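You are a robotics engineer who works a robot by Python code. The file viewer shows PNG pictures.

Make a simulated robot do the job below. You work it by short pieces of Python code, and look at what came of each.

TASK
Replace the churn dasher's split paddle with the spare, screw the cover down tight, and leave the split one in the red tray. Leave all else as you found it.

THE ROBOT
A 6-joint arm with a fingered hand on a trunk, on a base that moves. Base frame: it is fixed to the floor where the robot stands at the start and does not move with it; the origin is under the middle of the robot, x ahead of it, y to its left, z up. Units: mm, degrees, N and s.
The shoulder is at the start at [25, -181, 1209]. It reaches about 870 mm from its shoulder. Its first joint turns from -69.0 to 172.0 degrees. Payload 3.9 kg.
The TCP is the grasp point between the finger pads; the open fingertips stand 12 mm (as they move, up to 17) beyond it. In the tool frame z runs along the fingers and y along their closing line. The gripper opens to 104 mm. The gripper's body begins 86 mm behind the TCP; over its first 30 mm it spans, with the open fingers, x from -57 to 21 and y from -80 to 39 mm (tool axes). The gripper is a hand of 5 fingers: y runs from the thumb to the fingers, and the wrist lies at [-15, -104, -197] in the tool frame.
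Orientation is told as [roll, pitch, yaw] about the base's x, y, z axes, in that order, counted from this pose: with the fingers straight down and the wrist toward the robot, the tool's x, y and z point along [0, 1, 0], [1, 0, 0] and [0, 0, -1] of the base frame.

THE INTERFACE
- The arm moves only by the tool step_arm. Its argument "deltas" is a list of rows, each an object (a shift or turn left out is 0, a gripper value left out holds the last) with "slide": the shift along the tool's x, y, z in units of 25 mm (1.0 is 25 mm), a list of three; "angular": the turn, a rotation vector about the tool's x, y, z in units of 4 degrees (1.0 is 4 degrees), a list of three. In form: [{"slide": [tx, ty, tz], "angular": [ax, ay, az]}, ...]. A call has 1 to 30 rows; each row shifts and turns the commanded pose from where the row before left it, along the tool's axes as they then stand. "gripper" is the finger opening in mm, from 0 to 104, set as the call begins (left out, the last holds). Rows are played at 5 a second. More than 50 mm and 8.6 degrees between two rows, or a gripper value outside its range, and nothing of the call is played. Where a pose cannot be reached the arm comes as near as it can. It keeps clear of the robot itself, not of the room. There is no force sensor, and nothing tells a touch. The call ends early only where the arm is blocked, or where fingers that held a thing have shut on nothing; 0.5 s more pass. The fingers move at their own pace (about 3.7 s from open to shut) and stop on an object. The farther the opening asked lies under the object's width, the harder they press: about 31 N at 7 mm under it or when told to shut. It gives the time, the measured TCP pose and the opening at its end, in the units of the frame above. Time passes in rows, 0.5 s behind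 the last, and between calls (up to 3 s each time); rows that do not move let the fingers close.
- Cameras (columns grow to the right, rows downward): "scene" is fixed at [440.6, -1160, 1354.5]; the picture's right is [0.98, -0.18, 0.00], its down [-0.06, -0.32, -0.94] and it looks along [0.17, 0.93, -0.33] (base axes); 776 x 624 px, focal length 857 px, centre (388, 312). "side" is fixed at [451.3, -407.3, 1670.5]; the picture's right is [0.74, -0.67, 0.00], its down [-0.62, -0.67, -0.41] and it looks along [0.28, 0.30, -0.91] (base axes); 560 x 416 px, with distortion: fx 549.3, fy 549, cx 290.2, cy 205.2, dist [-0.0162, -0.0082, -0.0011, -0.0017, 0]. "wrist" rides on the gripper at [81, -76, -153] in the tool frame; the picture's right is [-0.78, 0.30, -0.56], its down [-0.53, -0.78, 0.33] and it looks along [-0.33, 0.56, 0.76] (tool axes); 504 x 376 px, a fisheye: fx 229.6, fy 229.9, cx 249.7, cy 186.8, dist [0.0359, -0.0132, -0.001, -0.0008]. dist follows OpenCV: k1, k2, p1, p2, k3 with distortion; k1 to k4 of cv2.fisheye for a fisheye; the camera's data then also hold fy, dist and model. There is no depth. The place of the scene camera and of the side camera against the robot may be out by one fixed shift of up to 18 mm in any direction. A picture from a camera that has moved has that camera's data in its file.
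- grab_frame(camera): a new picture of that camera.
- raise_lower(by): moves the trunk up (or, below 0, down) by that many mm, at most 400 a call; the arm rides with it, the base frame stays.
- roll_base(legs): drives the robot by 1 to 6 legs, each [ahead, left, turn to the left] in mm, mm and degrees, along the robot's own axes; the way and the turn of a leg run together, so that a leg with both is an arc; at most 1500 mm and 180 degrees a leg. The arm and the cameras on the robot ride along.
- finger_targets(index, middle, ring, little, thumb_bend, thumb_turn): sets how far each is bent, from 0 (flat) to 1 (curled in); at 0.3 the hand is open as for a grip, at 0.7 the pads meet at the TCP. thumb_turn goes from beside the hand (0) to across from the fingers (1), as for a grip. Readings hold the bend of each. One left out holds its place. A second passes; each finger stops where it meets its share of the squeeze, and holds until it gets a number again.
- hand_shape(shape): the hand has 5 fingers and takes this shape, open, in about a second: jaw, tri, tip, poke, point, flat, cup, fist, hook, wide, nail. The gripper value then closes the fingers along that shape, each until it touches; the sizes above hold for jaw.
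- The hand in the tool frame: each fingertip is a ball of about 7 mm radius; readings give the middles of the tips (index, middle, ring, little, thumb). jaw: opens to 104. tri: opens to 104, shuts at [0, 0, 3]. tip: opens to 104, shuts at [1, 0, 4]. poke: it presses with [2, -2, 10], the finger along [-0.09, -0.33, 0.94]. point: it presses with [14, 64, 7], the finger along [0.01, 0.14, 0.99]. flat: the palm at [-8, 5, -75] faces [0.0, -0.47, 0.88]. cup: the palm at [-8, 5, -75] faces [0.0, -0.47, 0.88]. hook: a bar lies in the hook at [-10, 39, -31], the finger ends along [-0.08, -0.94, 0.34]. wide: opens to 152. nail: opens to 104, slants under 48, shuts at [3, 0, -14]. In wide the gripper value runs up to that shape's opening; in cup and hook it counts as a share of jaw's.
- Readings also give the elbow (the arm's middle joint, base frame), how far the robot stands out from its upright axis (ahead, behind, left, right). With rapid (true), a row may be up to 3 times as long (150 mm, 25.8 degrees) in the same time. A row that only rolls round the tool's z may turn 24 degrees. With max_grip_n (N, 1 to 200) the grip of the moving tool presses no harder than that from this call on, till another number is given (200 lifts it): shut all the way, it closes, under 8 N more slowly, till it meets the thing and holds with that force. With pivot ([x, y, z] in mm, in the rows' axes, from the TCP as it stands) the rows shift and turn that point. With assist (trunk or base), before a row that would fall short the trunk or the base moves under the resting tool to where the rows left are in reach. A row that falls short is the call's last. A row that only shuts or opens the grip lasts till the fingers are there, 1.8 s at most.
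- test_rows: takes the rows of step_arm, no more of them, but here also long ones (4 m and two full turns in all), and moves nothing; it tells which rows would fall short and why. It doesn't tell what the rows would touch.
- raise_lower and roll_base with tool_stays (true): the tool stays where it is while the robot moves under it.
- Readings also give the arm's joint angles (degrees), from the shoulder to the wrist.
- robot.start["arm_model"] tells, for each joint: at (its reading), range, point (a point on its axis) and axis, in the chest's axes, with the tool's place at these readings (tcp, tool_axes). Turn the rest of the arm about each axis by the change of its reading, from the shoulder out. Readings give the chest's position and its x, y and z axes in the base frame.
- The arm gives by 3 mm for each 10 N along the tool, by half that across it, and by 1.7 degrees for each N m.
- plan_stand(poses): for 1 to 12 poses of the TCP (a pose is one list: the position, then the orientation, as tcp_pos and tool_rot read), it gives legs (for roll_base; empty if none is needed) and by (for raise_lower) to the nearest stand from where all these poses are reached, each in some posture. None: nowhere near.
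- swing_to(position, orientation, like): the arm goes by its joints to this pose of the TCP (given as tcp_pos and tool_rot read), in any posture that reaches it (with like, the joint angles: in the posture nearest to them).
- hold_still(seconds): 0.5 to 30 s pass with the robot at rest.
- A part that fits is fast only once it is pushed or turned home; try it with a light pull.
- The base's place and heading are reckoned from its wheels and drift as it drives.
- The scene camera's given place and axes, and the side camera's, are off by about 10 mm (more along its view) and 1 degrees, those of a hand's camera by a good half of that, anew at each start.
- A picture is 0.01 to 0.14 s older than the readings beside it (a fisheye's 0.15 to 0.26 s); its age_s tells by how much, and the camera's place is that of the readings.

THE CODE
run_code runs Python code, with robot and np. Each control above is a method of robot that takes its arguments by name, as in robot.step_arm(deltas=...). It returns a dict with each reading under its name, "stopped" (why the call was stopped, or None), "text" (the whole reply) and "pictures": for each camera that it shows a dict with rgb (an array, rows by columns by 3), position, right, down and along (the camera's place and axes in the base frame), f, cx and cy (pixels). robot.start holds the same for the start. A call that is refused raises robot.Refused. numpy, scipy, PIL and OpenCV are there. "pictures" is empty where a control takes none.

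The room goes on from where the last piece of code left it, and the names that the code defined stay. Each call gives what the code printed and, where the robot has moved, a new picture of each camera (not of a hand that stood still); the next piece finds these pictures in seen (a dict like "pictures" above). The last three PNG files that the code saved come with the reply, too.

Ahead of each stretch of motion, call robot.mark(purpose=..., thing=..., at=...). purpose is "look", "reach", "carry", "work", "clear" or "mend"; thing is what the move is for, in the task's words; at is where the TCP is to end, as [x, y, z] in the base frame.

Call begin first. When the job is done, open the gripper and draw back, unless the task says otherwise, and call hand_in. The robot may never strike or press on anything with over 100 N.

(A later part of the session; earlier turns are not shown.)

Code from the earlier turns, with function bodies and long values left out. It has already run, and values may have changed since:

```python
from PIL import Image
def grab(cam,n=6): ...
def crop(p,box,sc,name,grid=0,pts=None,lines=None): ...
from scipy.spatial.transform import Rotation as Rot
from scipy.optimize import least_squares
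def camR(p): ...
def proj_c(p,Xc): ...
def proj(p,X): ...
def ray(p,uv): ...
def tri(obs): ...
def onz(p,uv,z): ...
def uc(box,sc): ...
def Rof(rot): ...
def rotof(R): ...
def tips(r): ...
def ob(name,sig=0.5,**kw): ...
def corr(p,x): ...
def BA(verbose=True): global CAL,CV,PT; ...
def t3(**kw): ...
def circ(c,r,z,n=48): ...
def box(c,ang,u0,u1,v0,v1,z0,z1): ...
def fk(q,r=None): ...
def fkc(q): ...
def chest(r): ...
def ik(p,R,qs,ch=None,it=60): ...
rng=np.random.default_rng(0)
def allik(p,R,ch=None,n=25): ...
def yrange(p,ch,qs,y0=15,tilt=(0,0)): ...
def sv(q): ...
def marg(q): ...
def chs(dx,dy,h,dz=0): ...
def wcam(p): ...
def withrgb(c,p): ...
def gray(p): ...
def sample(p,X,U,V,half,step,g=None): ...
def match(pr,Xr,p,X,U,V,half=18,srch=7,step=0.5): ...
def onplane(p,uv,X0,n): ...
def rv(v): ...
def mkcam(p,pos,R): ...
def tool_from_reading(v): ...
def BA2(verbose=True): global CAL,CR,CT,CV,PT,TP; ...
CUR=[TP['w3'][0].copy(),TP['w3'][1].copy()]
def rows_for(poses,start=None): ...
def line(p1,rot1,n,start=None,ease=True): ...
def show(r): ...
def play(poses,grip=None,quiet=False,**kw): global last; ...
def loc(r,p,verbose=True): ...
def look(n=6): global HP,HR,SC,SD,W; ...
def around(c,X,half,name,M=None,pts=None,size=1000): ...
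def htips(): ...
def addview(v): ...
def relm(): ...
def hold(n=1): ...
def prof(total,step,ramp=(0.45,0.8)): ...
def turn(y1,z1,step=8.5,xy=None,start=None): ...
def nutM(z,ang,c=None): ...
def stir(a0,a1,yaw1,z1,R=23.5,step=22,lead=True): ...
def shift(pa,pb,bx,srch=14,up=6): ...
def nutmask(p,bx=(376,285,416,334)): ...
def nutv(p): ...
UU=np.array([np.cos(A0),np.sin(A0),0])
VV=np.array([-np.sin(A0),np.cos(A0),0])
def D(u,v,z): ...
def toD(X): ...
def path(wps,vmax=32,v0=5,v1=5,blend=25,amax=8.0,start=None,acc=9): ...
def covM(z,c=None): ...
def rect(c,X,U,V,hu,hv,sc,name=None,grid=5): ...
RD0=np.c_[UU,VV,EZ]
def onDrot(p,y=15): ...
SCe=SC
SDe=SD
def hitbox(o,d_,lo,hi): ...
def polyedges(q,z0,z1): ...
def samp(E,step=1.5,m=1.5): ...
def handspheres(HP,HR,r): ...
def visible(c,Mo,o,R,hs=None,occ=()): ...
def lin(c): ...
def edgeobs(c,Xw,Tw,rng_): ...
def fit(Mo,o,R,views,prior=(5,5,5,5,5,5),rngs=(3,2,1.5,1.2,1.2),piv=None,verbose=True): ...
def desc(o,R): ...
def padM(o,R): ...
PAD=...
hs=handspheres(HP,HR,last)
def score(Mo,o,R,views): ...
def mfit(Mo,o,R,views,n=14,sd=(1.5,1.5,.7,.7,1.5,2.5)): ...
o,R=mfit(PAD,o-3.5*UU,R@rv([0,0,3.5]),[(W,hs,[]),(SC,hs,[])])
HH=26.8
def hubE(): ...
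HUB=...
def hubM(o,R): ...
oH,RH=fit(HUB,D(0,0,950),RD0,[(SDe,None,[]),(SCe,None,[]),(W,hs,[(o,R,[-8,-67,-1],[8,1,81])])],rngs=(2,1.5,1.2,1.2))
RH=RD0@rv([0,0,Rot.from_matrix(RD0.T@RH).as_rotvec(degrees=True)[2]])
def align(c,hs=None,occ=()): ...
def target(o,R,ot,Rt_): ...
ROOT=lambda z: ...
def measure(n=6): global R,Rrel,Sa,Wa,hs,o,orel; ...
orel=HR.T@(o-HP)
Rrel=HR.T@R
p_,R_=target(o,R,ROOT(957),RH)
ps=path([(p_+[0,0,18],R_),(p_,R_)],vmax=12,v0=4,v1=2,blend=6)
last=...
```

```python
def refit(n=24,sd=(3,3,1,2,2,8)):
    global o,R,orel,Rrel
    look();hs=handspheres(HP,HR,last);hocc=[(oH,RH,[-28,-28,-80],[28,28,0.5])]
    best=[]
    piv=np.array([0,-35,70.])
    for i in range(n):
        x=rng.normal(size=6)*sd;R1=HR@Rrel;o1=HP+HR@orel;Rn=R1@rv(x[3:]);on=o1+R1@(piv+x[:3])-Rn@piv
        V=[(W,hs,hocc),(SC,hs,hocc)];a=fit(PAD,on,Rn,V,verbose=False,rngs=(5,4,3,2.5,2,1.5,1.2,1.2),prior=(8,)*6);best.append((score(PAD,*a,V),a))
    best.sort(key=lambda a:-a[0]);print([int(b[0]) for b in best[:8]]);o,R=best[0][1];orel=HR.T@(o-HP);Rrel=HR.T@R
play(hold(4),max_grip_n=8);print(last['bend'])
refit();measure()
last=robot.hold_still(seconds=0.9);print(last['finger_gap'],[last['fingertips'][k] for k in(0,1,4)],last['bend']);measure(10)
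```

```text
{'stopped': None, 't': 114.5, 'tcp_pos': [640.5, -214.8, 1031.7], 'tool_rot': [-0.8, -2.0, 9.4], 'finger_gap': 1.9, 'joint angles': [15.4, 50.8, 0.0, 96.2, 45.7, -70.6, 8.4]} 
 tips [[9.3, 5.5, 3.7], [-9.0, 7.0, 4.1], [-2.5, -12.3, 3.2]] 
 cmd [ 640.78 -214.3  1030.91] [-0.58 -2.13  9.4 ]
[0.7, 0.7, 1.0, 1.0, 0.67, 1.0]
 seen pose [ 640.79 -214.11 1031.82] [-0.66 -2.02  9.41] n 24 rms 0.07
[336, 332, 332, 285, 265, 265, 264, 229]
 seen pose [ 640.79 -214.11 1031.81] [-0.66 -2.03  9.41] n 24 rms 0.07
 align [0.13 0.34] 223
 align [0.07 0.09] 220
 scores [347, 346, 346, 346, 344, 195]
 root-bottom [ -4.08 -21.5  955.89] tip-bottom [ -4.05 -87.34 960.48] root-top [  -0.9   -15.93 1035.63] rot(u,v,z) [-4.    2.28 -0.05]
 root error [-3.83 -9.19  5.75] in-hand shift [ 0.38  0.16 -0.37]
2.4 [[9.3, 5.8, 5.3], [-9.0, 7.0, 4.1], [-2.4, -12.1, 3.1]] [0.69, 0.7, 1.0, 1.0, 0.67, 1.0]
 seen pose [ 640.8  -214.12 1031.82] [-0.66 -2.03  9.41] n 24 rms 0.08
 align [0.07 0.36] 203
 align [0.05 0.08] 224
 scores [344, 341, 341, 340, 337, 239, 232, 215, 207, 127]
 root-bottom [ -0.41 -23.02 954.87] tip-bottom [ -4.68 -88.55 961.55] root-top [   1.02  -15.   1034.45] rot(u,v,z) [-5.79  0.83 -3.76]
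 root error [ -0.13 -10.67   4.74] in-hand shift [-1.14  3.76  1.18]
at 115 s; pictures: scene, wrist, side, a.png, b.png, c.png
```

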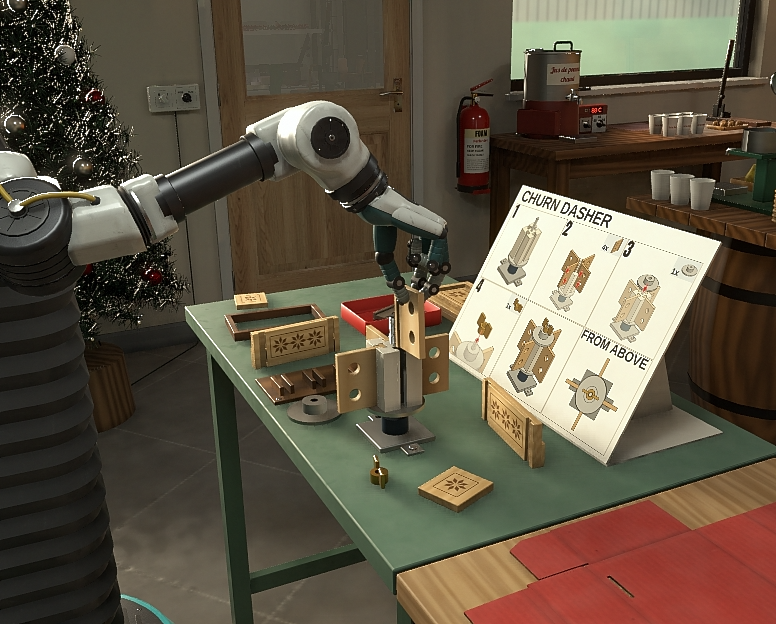

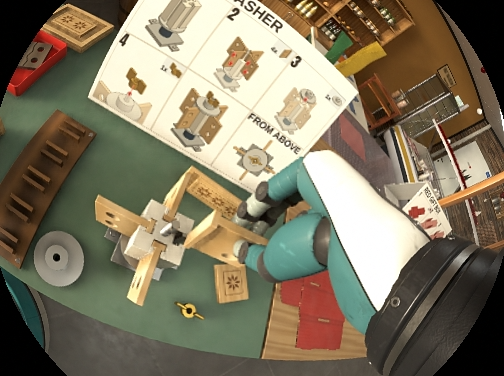

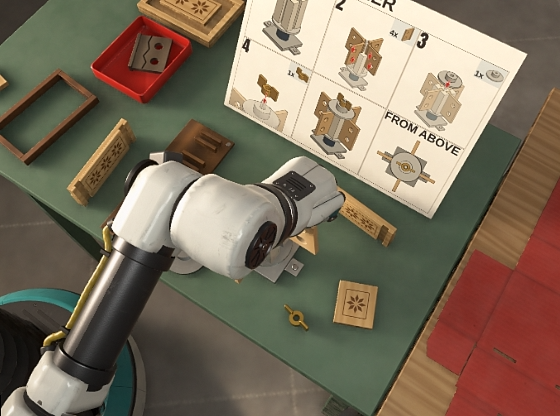

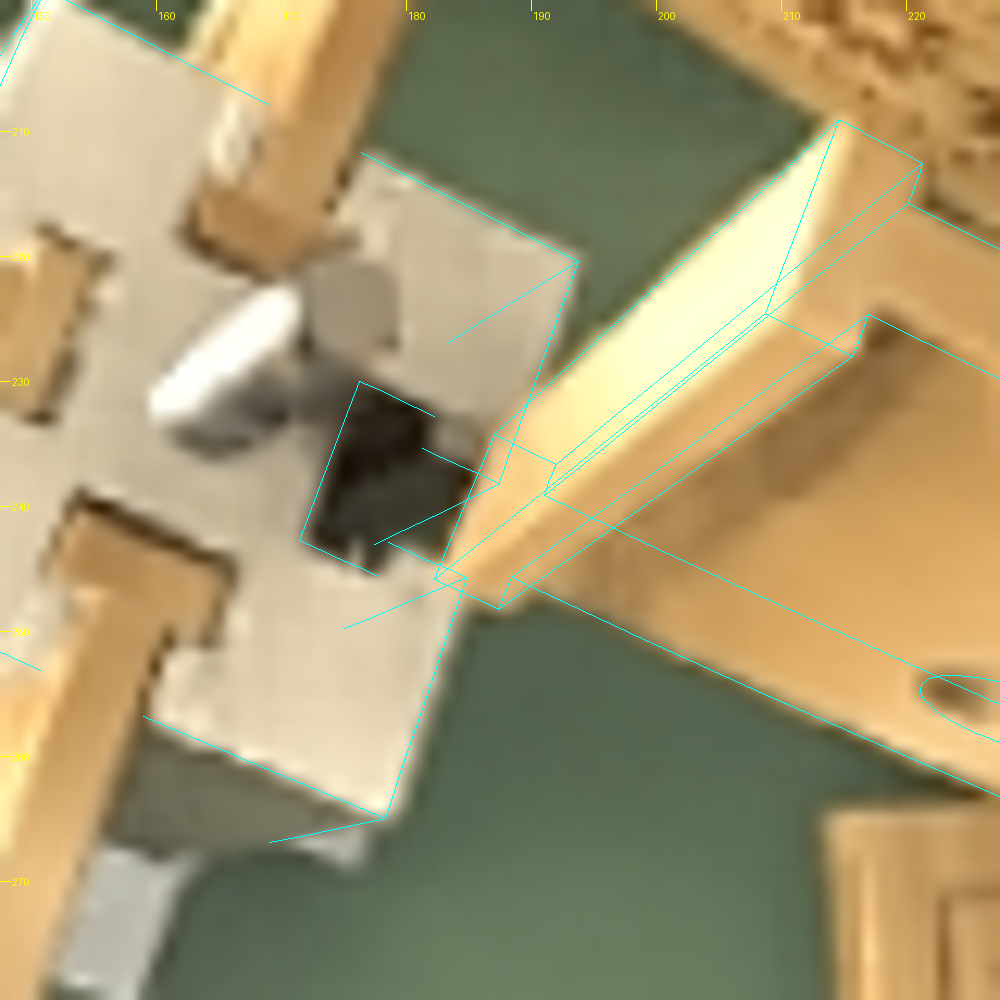

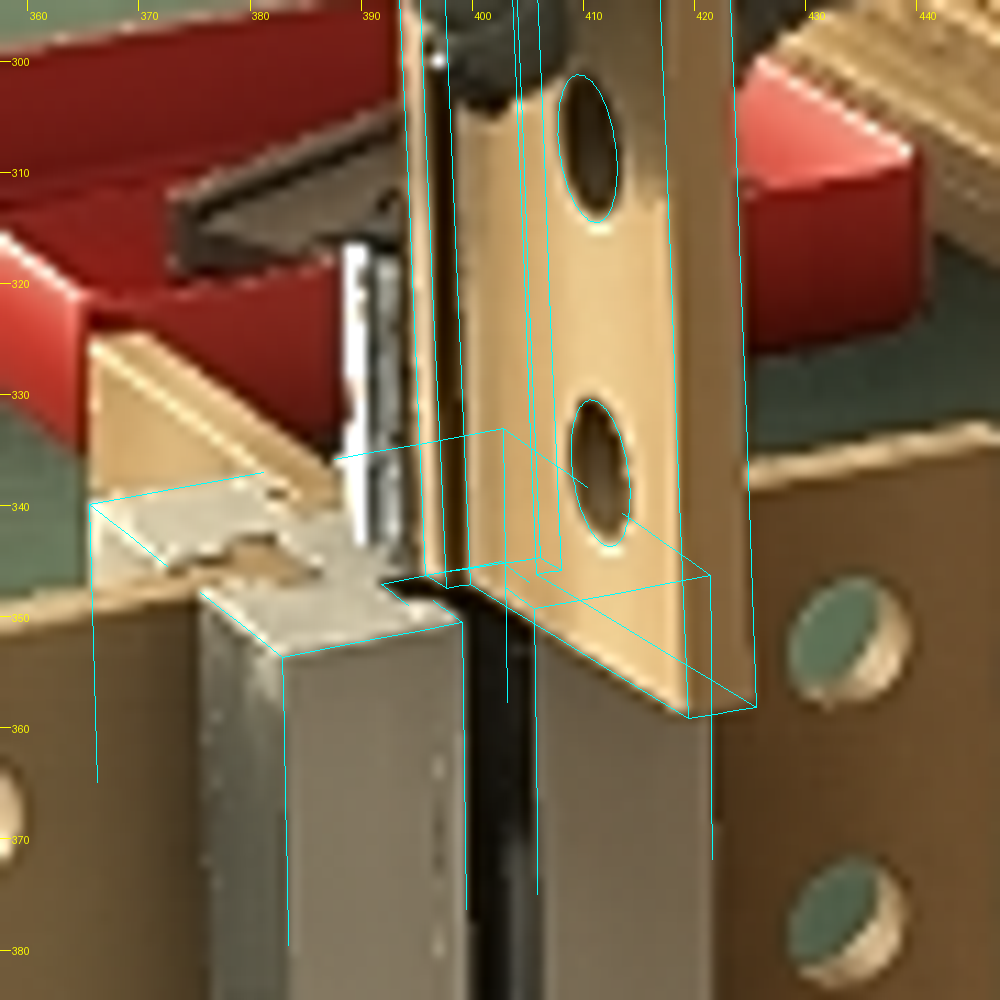

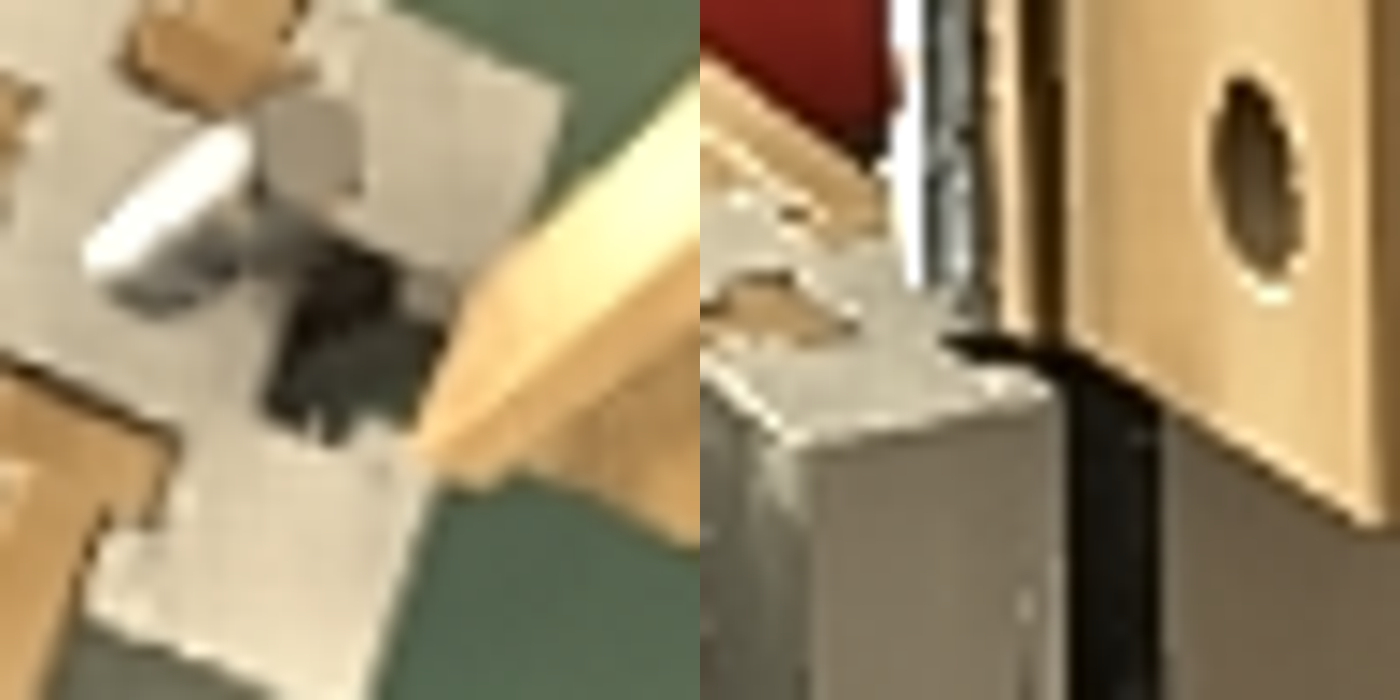

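```python
for i in range(2):
    last=robot.hold_still(seconds=0.8);print(last['finger_gap'],[last['fingertips'][k] for k in(0,1,4)],last['bend']);measure(10)
```

```text
2.4 [[9.3, 5.8, 5.3], [-9.0, 7.0, 4.1], [-2.4, -12.1, 3.1]] [0.69, 0.7, 1.0, 1.0, 0.67, 1.0]
 seen pose [ 640.8 -214.1 1031.8] [-0.66 -2.03  9.41] n 24 rms 0.08
 align [0.09 0.31] 215
 align [0.05 0.06] 228
 scores [349, 348, 348, 348, 348, 347, 347, 345, 345, 172]
 root-bottom [ -0.57 -23.12 954.85] tip-bottom [ -4.85 -88.63 961.6 ] root-top [   1.07  -15.02 1034.42] rot(u,v,z) [-5.84  0.99 -3.77]
 root error [ -0.3  -10.76   4.72] in-hand shift [-0.13 -0.16 -0.01]
0.2 [[9.3, 5.8, 5.3], [-9.0, 7.0, 4.1], [-0.9, -11.2, 2.8]] [0.67, 0.7, 1.0, 1.0, 0.68, 1.0]
 seen pose [ 640.8  -214.1  1031.81] [-0.66 -2.02  9.41] n 24 rms 0.07
 align [0.08 0.3 ] 215
 align [0.06 0.07] 225
 scores [326, 326, 325, 323, 322, 322, 322, 322, 320, 237]
 root-bottom [ -0.61 -23.39 954.13] tip-bottom [ -6.31 -88.73 961.45] root-top [   2.11  -14.72 1033.62] rot(u,v,z) [-6.3   1.68 -5.06]
 root error [ -0.33 -11.03   4.  ] in-hand shift [-0.26 -0.03  0.72]
at 117 s; pictures: scene, wrist, side, a.png, b.png, c.png
```

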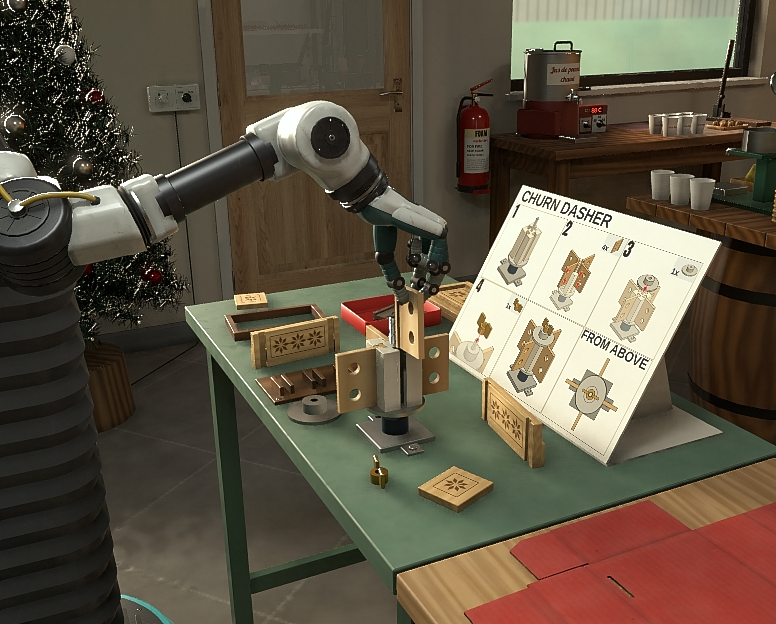

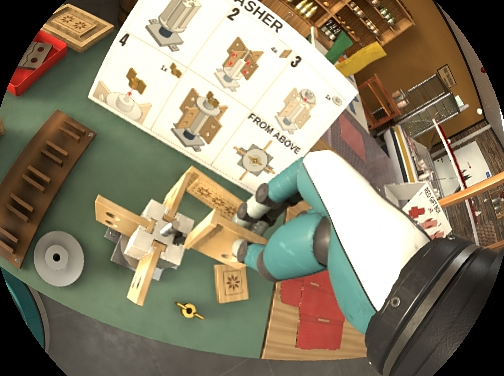

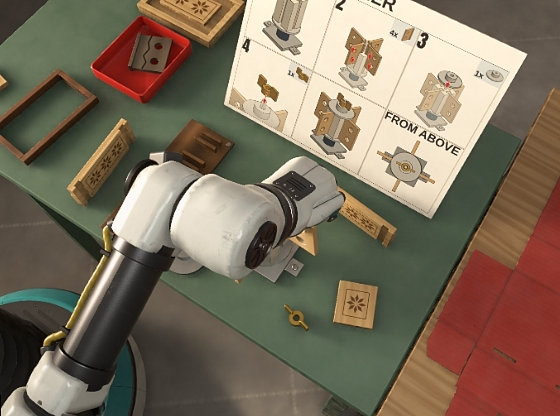

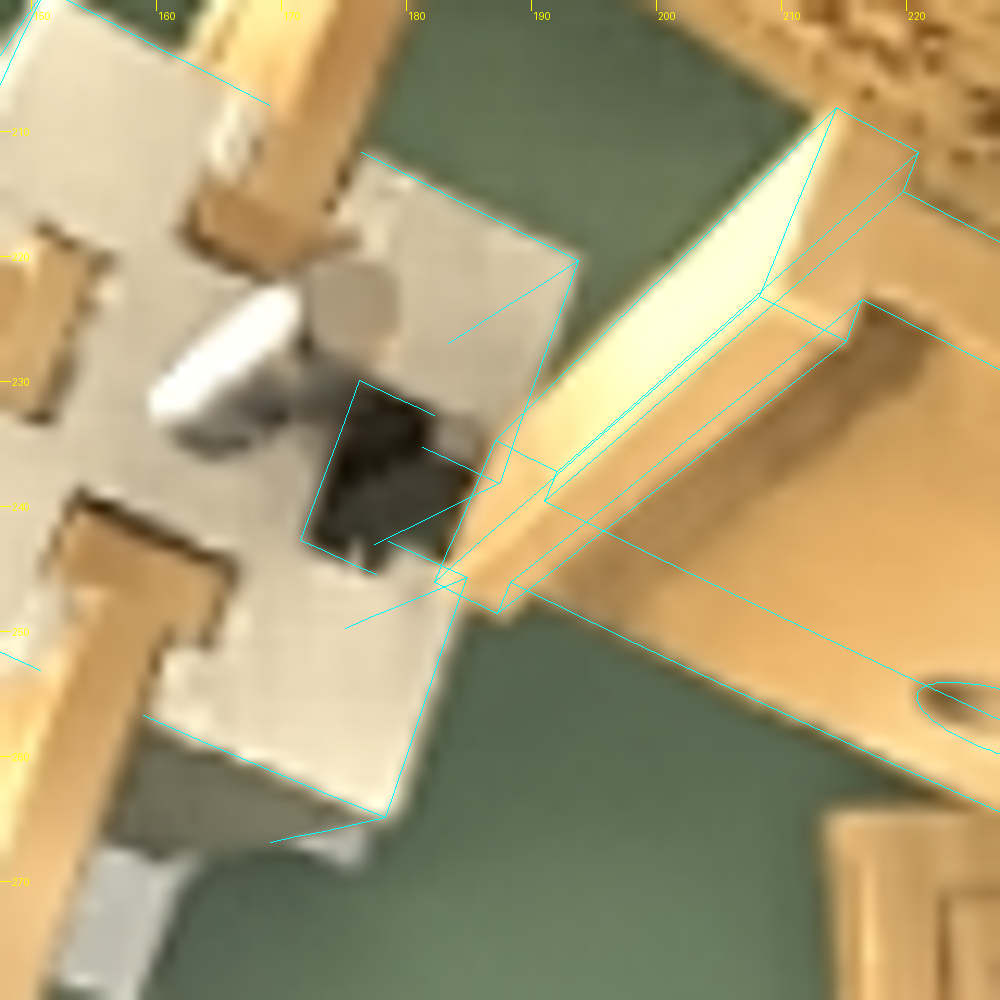

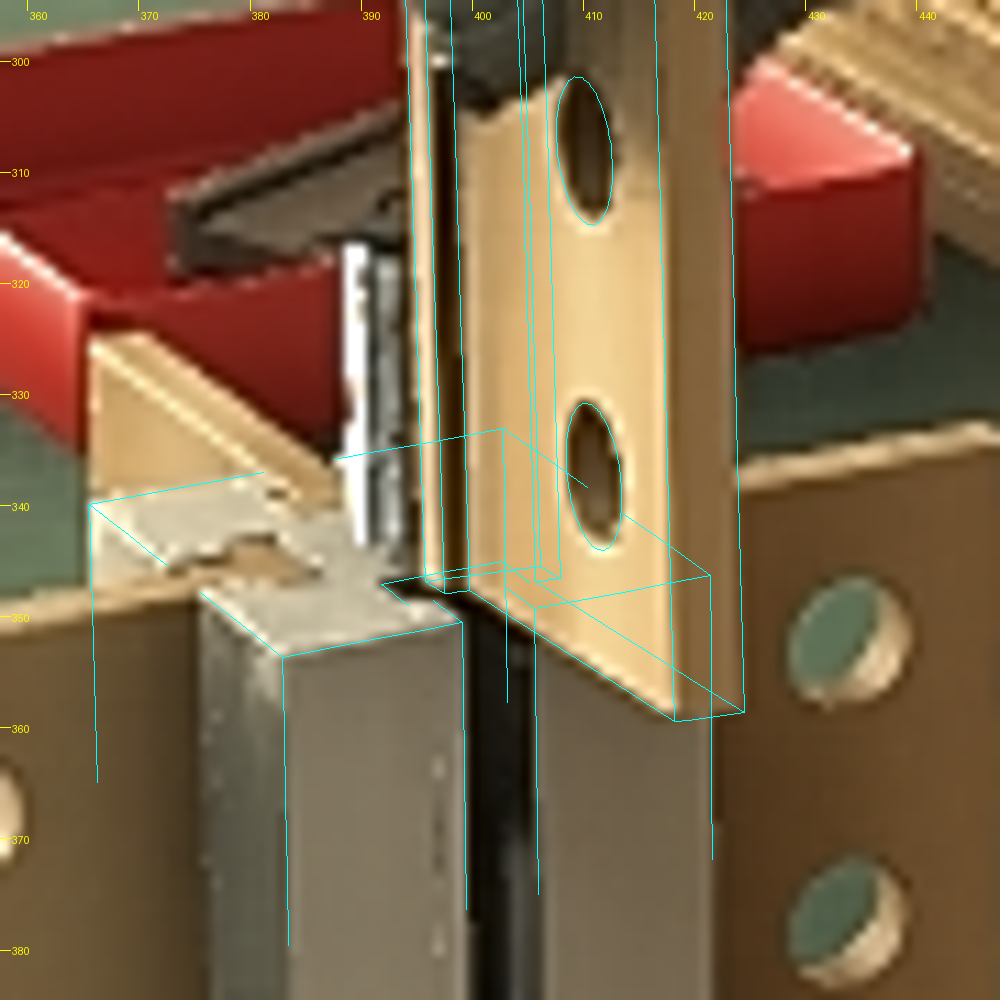

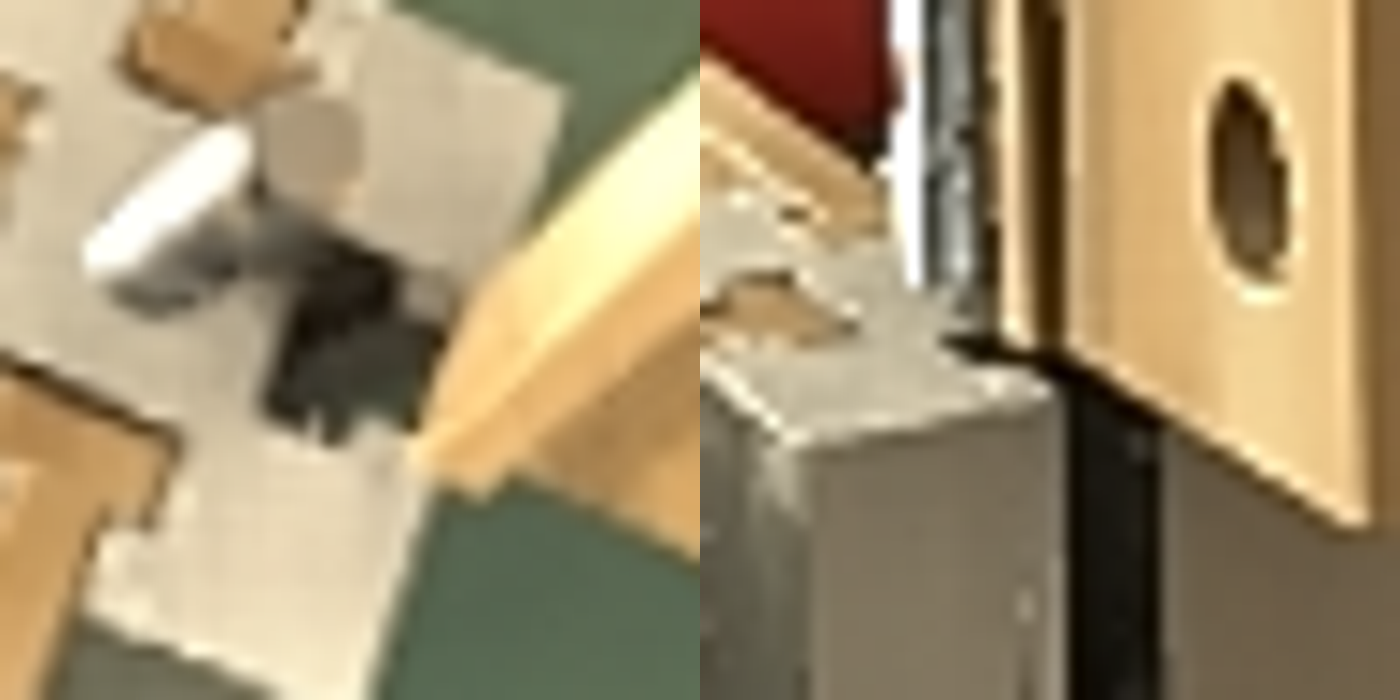

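```python
RT=RH@rv([-1,0,0])
p_,R_=target(o,R,ROOT(953.5),RT)
robot.mark(purpose='carry',thing="spare paddle into the slot",at=p_.round(1).tolist())
ps=line(p_,R_,3)
play(ps+[ps[-1]]);print(last['bend'])
measure(10)
```

```text
{'stopped': None, 't': 118.2, 'tcp_pos': [640.0, -210.8, 1027.2], 'tool_rot': [4.7, -3.4, 13.5], 'finger_gap': 0.2, 'joint angles': [14.3, 54.2, 0.0, 93.7, 57.1, -65.6, 3.8]} 
 tips [[9.3, 5.8, 5.3], [-9.0, 7.0, 4.1], [-0.9, -11.2, 2.8]] 
 cmd [ 640.16 -210.17 1027.63] [ 4.8  -3.46 13.47]
[0.67, 0.7, 1.0, 1.0, 0.68, 1.0]
 seen pose [ 640.11 -209.81 1027.23] [ 4.85 -3.42 13.55] n 24 rms 0.09
 align [-0.02  0.12] 200
 align [0.06 0.09] 217
 scores [313, 312, 312, 312, 312, 311, 311, 309, 308, 244]
 root-bottom [ -0.02 -12.61 952.32] tip-bottom [ -0.78 -78.59 953.66] root-top [  -0.08  -10.97 1032.3 ] rot(u,v,z) [-1.17 -0.05 -0.66]
 root error [ 0.12 -0.24  2.19] in-hand shift [-0.57  0.12 -0.09]
at 118 s; pictures: scene, wrist, side, a.png, b.png, c.png
```

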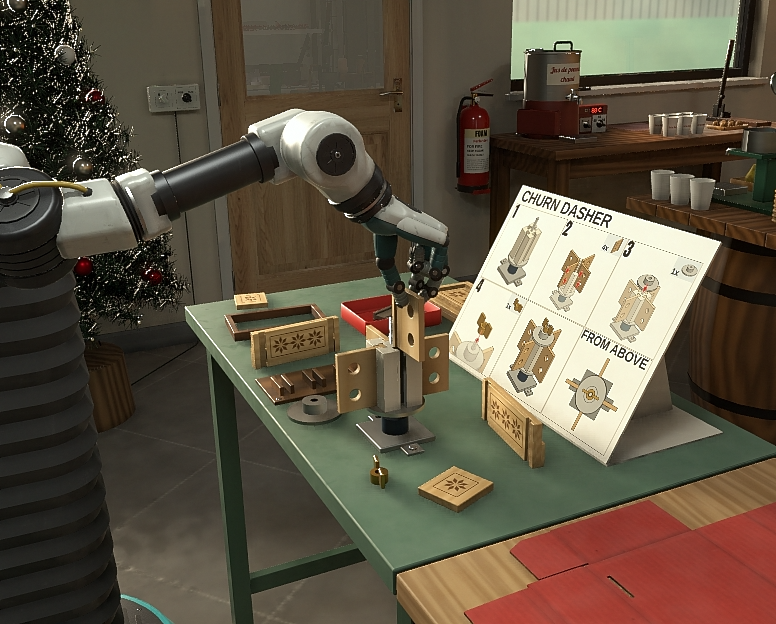

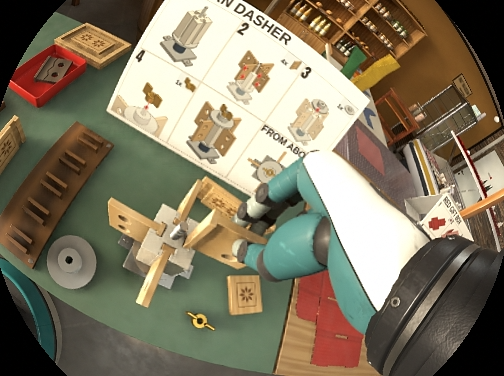

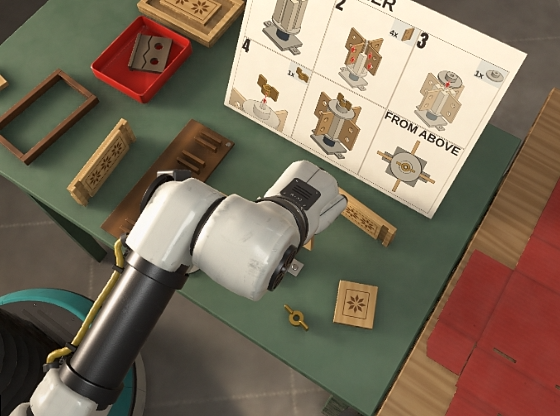

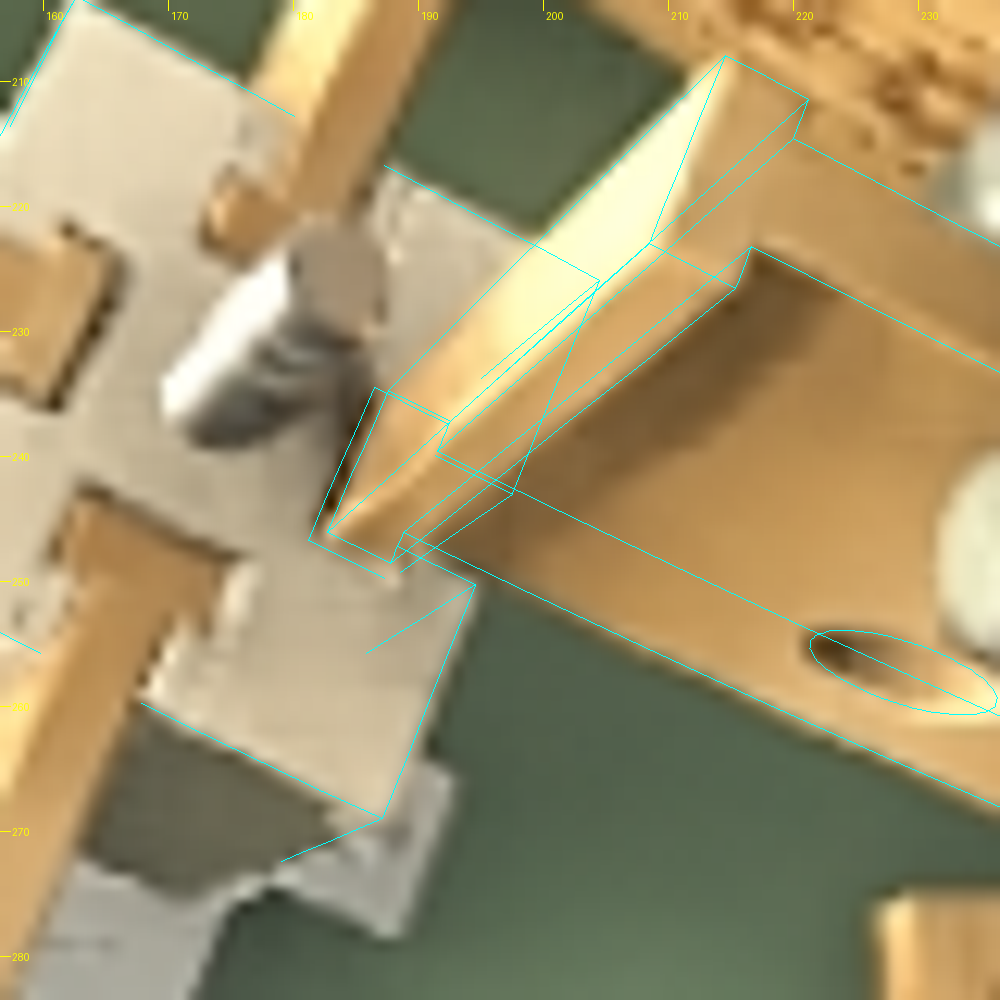

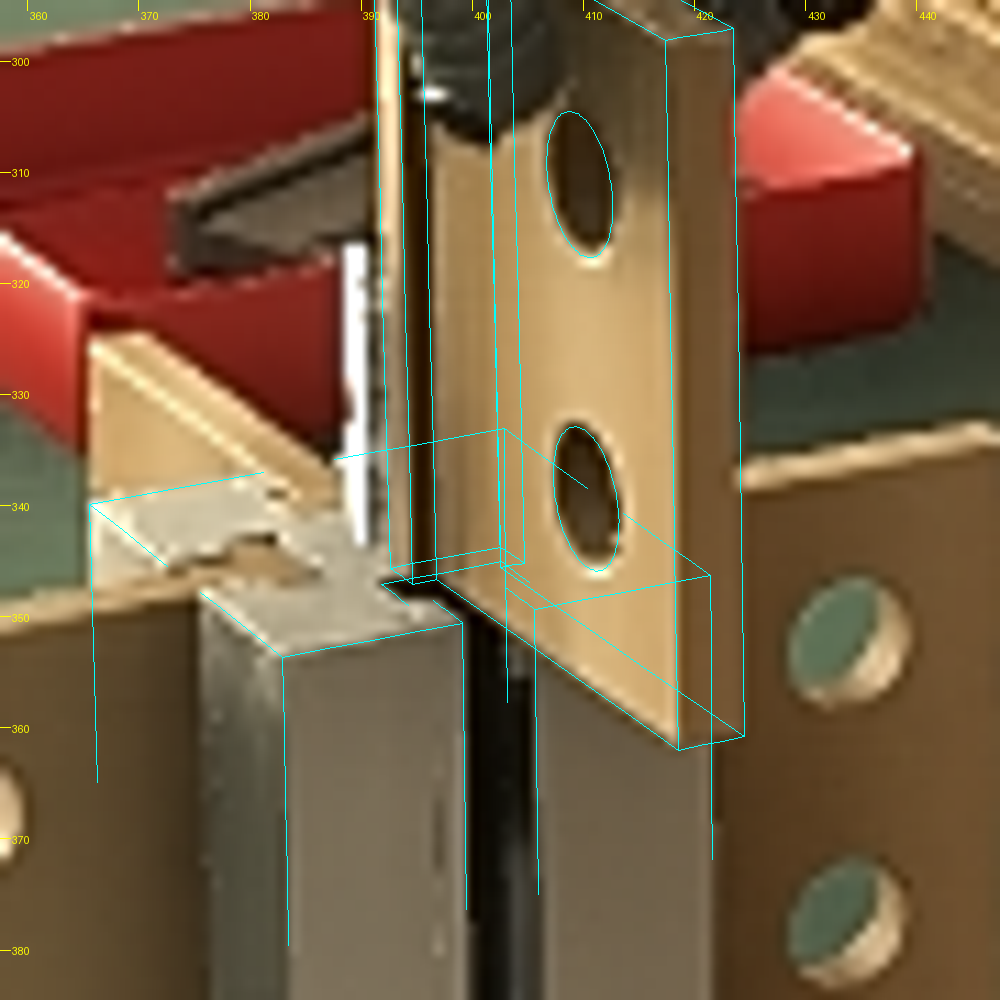

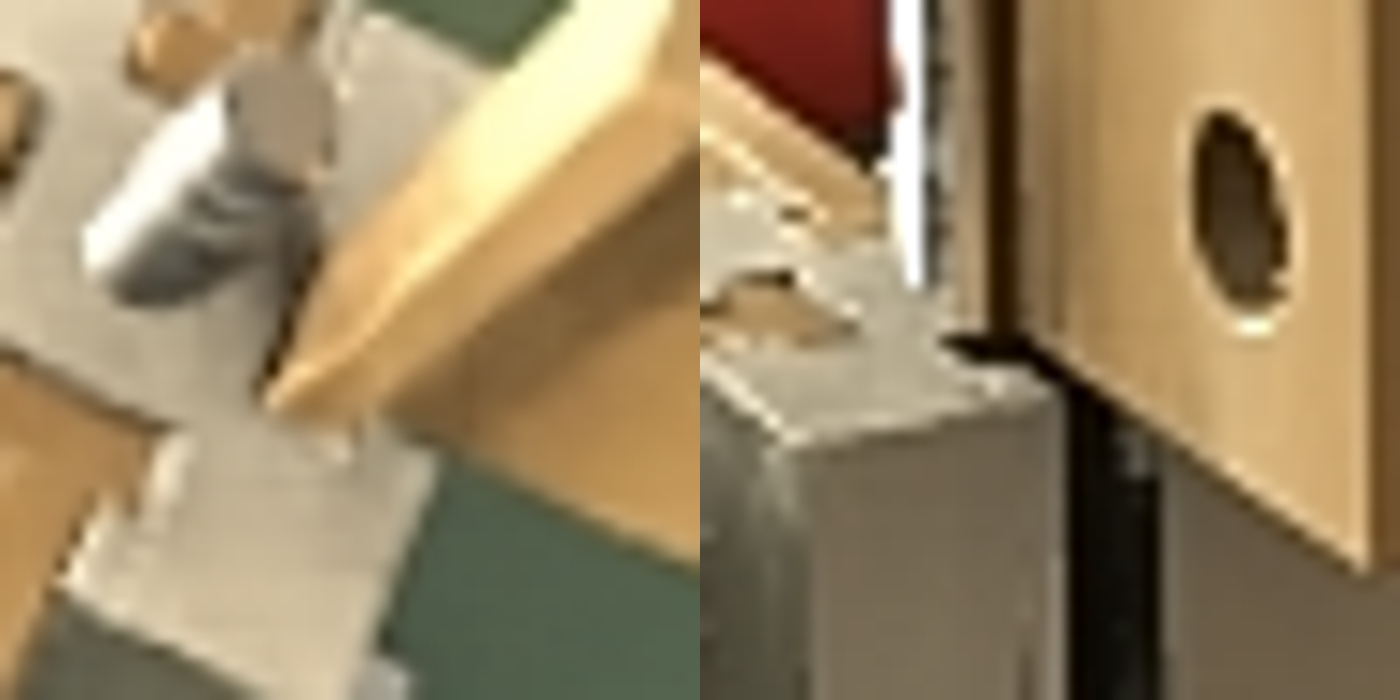

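```python
p_=CUR[0]+0.2*UU+0.2*VV+[0,0,-5.5]
robot.mark(purpose='work',thing="spare paddle (slide it into the slot)",at=p_.round(1).tolist())
play(line(p_,CUR[1],3,ease=False));print(last['bend'])
measure(10)
```

```text
{'stopped': None, 't': 119.1, 'tcp_pos': [640.6, -210.7, 1022.5], 'tool_rot': [4.6, -3.6, 13.5], 'finger_gap': 1.3, 'joint angles': [14.2, 53.6, 0.0, 93.3, 56.7, -65.3, 3.3]} 
 tips [[9.8, 6.4, 4.0], [-9.0, 7.0, 4.1], [-0.9, -11.2, 2.8]] 
 cmd [ 640.3  -209.93 1022.13] [ 4.8  -3.46 13.47]
[0.7, 0.7, 1.0, 1.0, 0.68, 1.0]
 seen pose [ 640.38 -209.56 1023.49] [ 4.72 -3.5  13.58] n 23 rms 0.10
 align [0.21 0.34] 216
 align [0.07 0.06] 209
 scores [311, 311, 310, 307, 306, 306, 305, 304, 253, 188]
 root-bottom [  2.1   -7.61 951.43] tip-bottom [  2.64 -73.52 948.16] root-top [  -0.89  -11.59 1031.27] rot(u,v,z) [ 2.85 -2.15  0.41]
 root error [2.18 4.78 1.29] in-hand shift [ 5.25  1.76 -2.39]
at 119 s; pictures: scene, wrist, side, a.png, b.png, c.png
```

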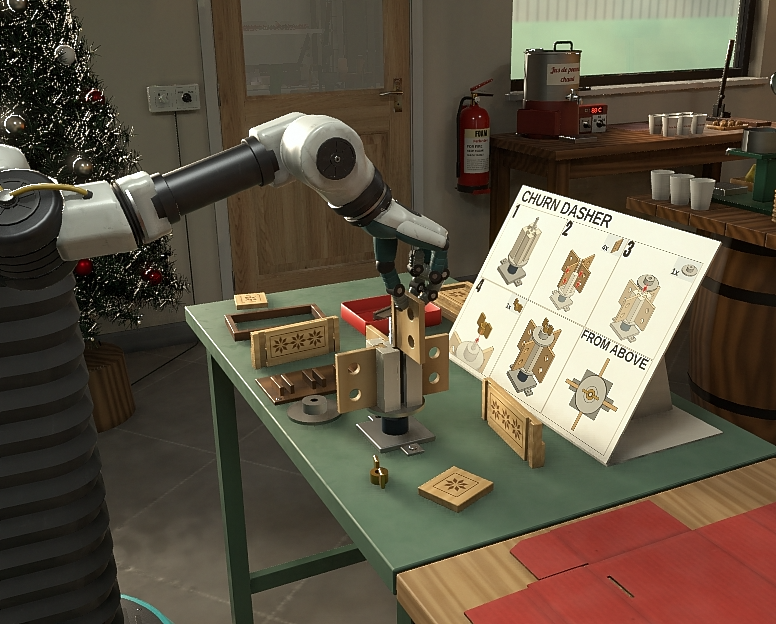

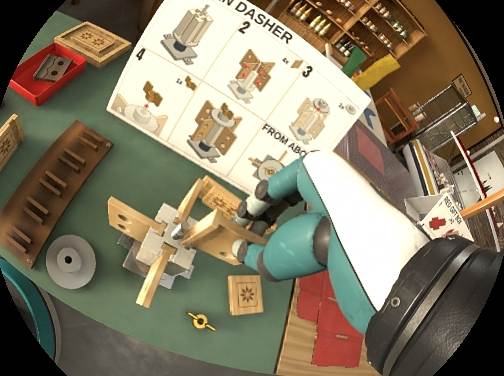

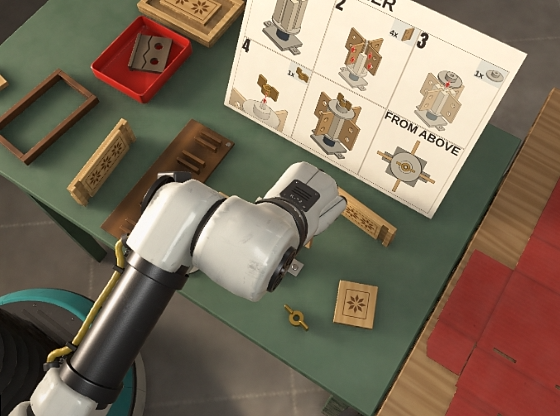

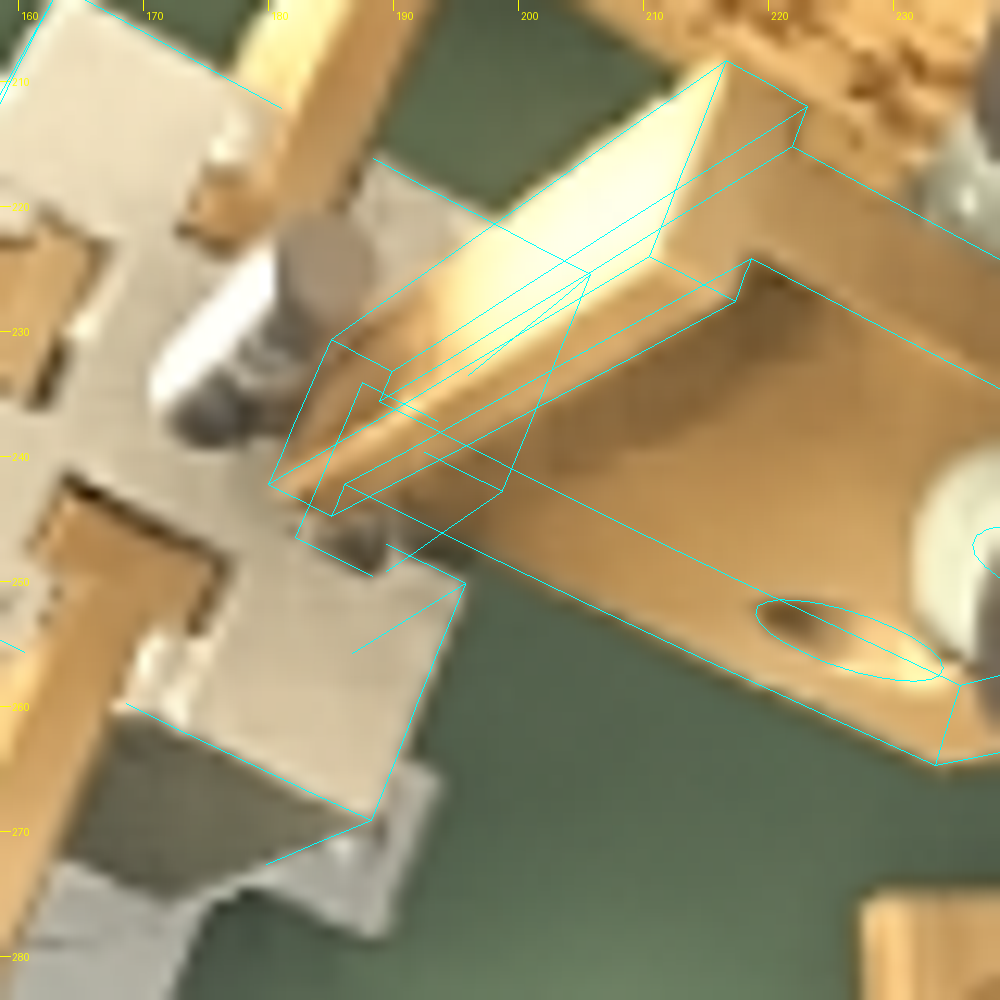

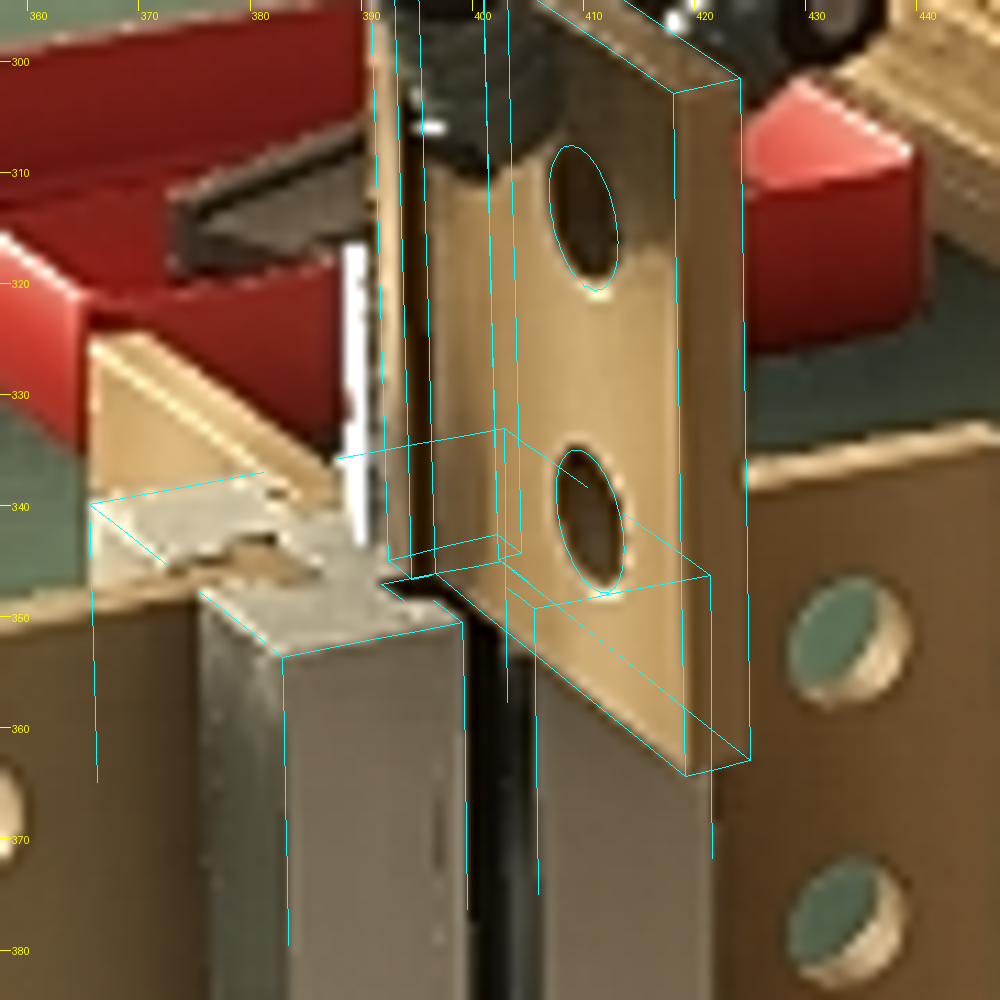

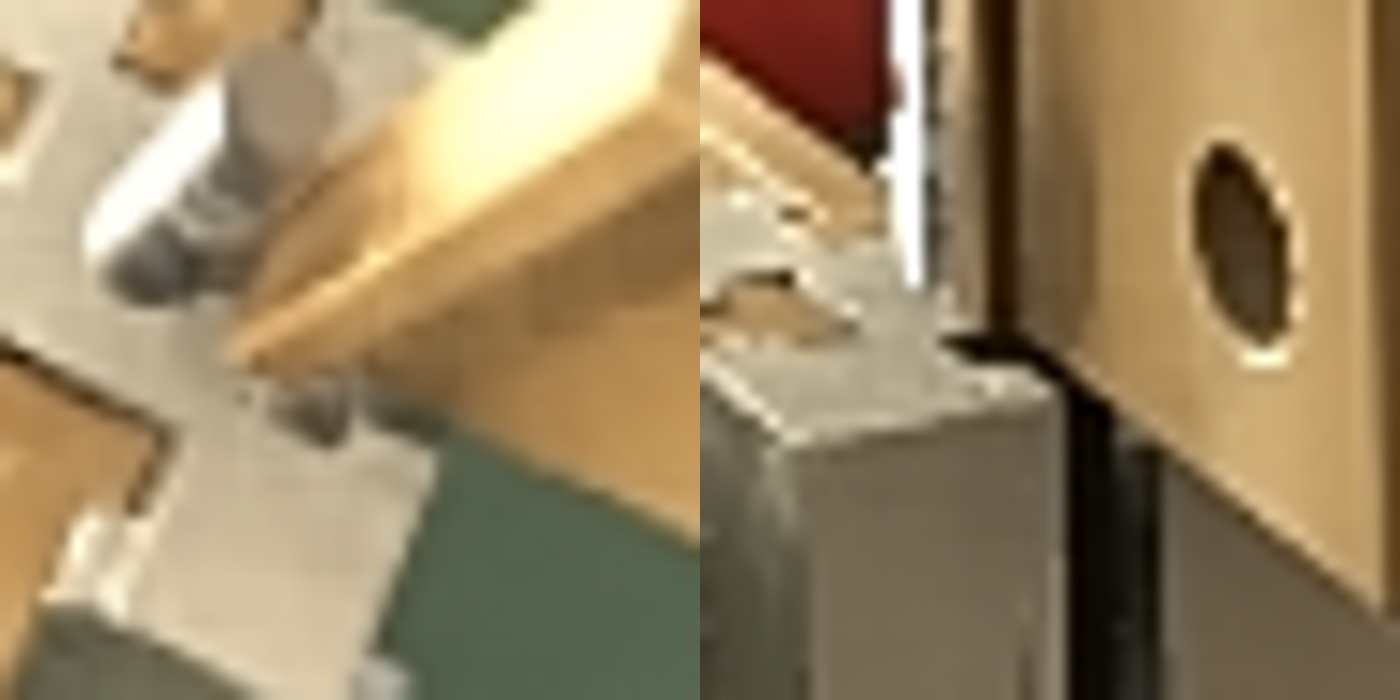

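```python
RT=RH@rv([1.0,0,0])
p_,R_=target(o,R,ROOT(953),RT)
robot.mark(purpose='mend',thing="spare paddle (centre it over the slot)",at=p_.round(1).tolist())
ps=[(CUR[0]+[0,0,2.5],CUR[1])];ps+=line(p_,R_,2,start=ps[-1])
play(ps+[ps[-1]]);print(last['bend'])
measure(10)
```

```text
{'stopped': None, 't': 120.1, 'tcp_pos': [640.7, -212.5, 1025.0], 'tool_rot': [2.8, -1.4, 12.4], 'finger_gap': 1.3, 'joint angles': [16.2, 51.7, 0.0, 93.3, 52.5, -69.6, 4.1]} 
 tips [[9.8, 6.4, 4.0], [-9.0, 7.0, 4.1], [-0.9, -11.2, 2.8]] 
 cmd [ 640.74 -212.36 1024.8 ] [ 2.89 -1.36 12.42]
[0.7, 0.7, 1.0, 1.0, 0.68, 1.0]
 seen pose [ 640.76 -211.41 1024.52] [ 3.08 -1.47 12.42] n 23 rms 0.10
 align [-0.13 -0.23] 230
 align [0.07 0.14] 204
 scores [316, 315, 314, 314, 314, 314, 313, 245, 244, 170]
 root-bottom [ -0.16 -12.6  950.96] tip-bottom [ -1.18 -78.59 950.79] root-top [  -0.78  -12.8  1030.96] rot(u,v,z) [ 0.15 -0.44 -0.88]
 root error [-0.02 -0.24  0.83] in-hand shift [-1.19 -0.24  0.48]
at 120 s; pictures: scene, wrist, side, a.png, b.png, c.png
```

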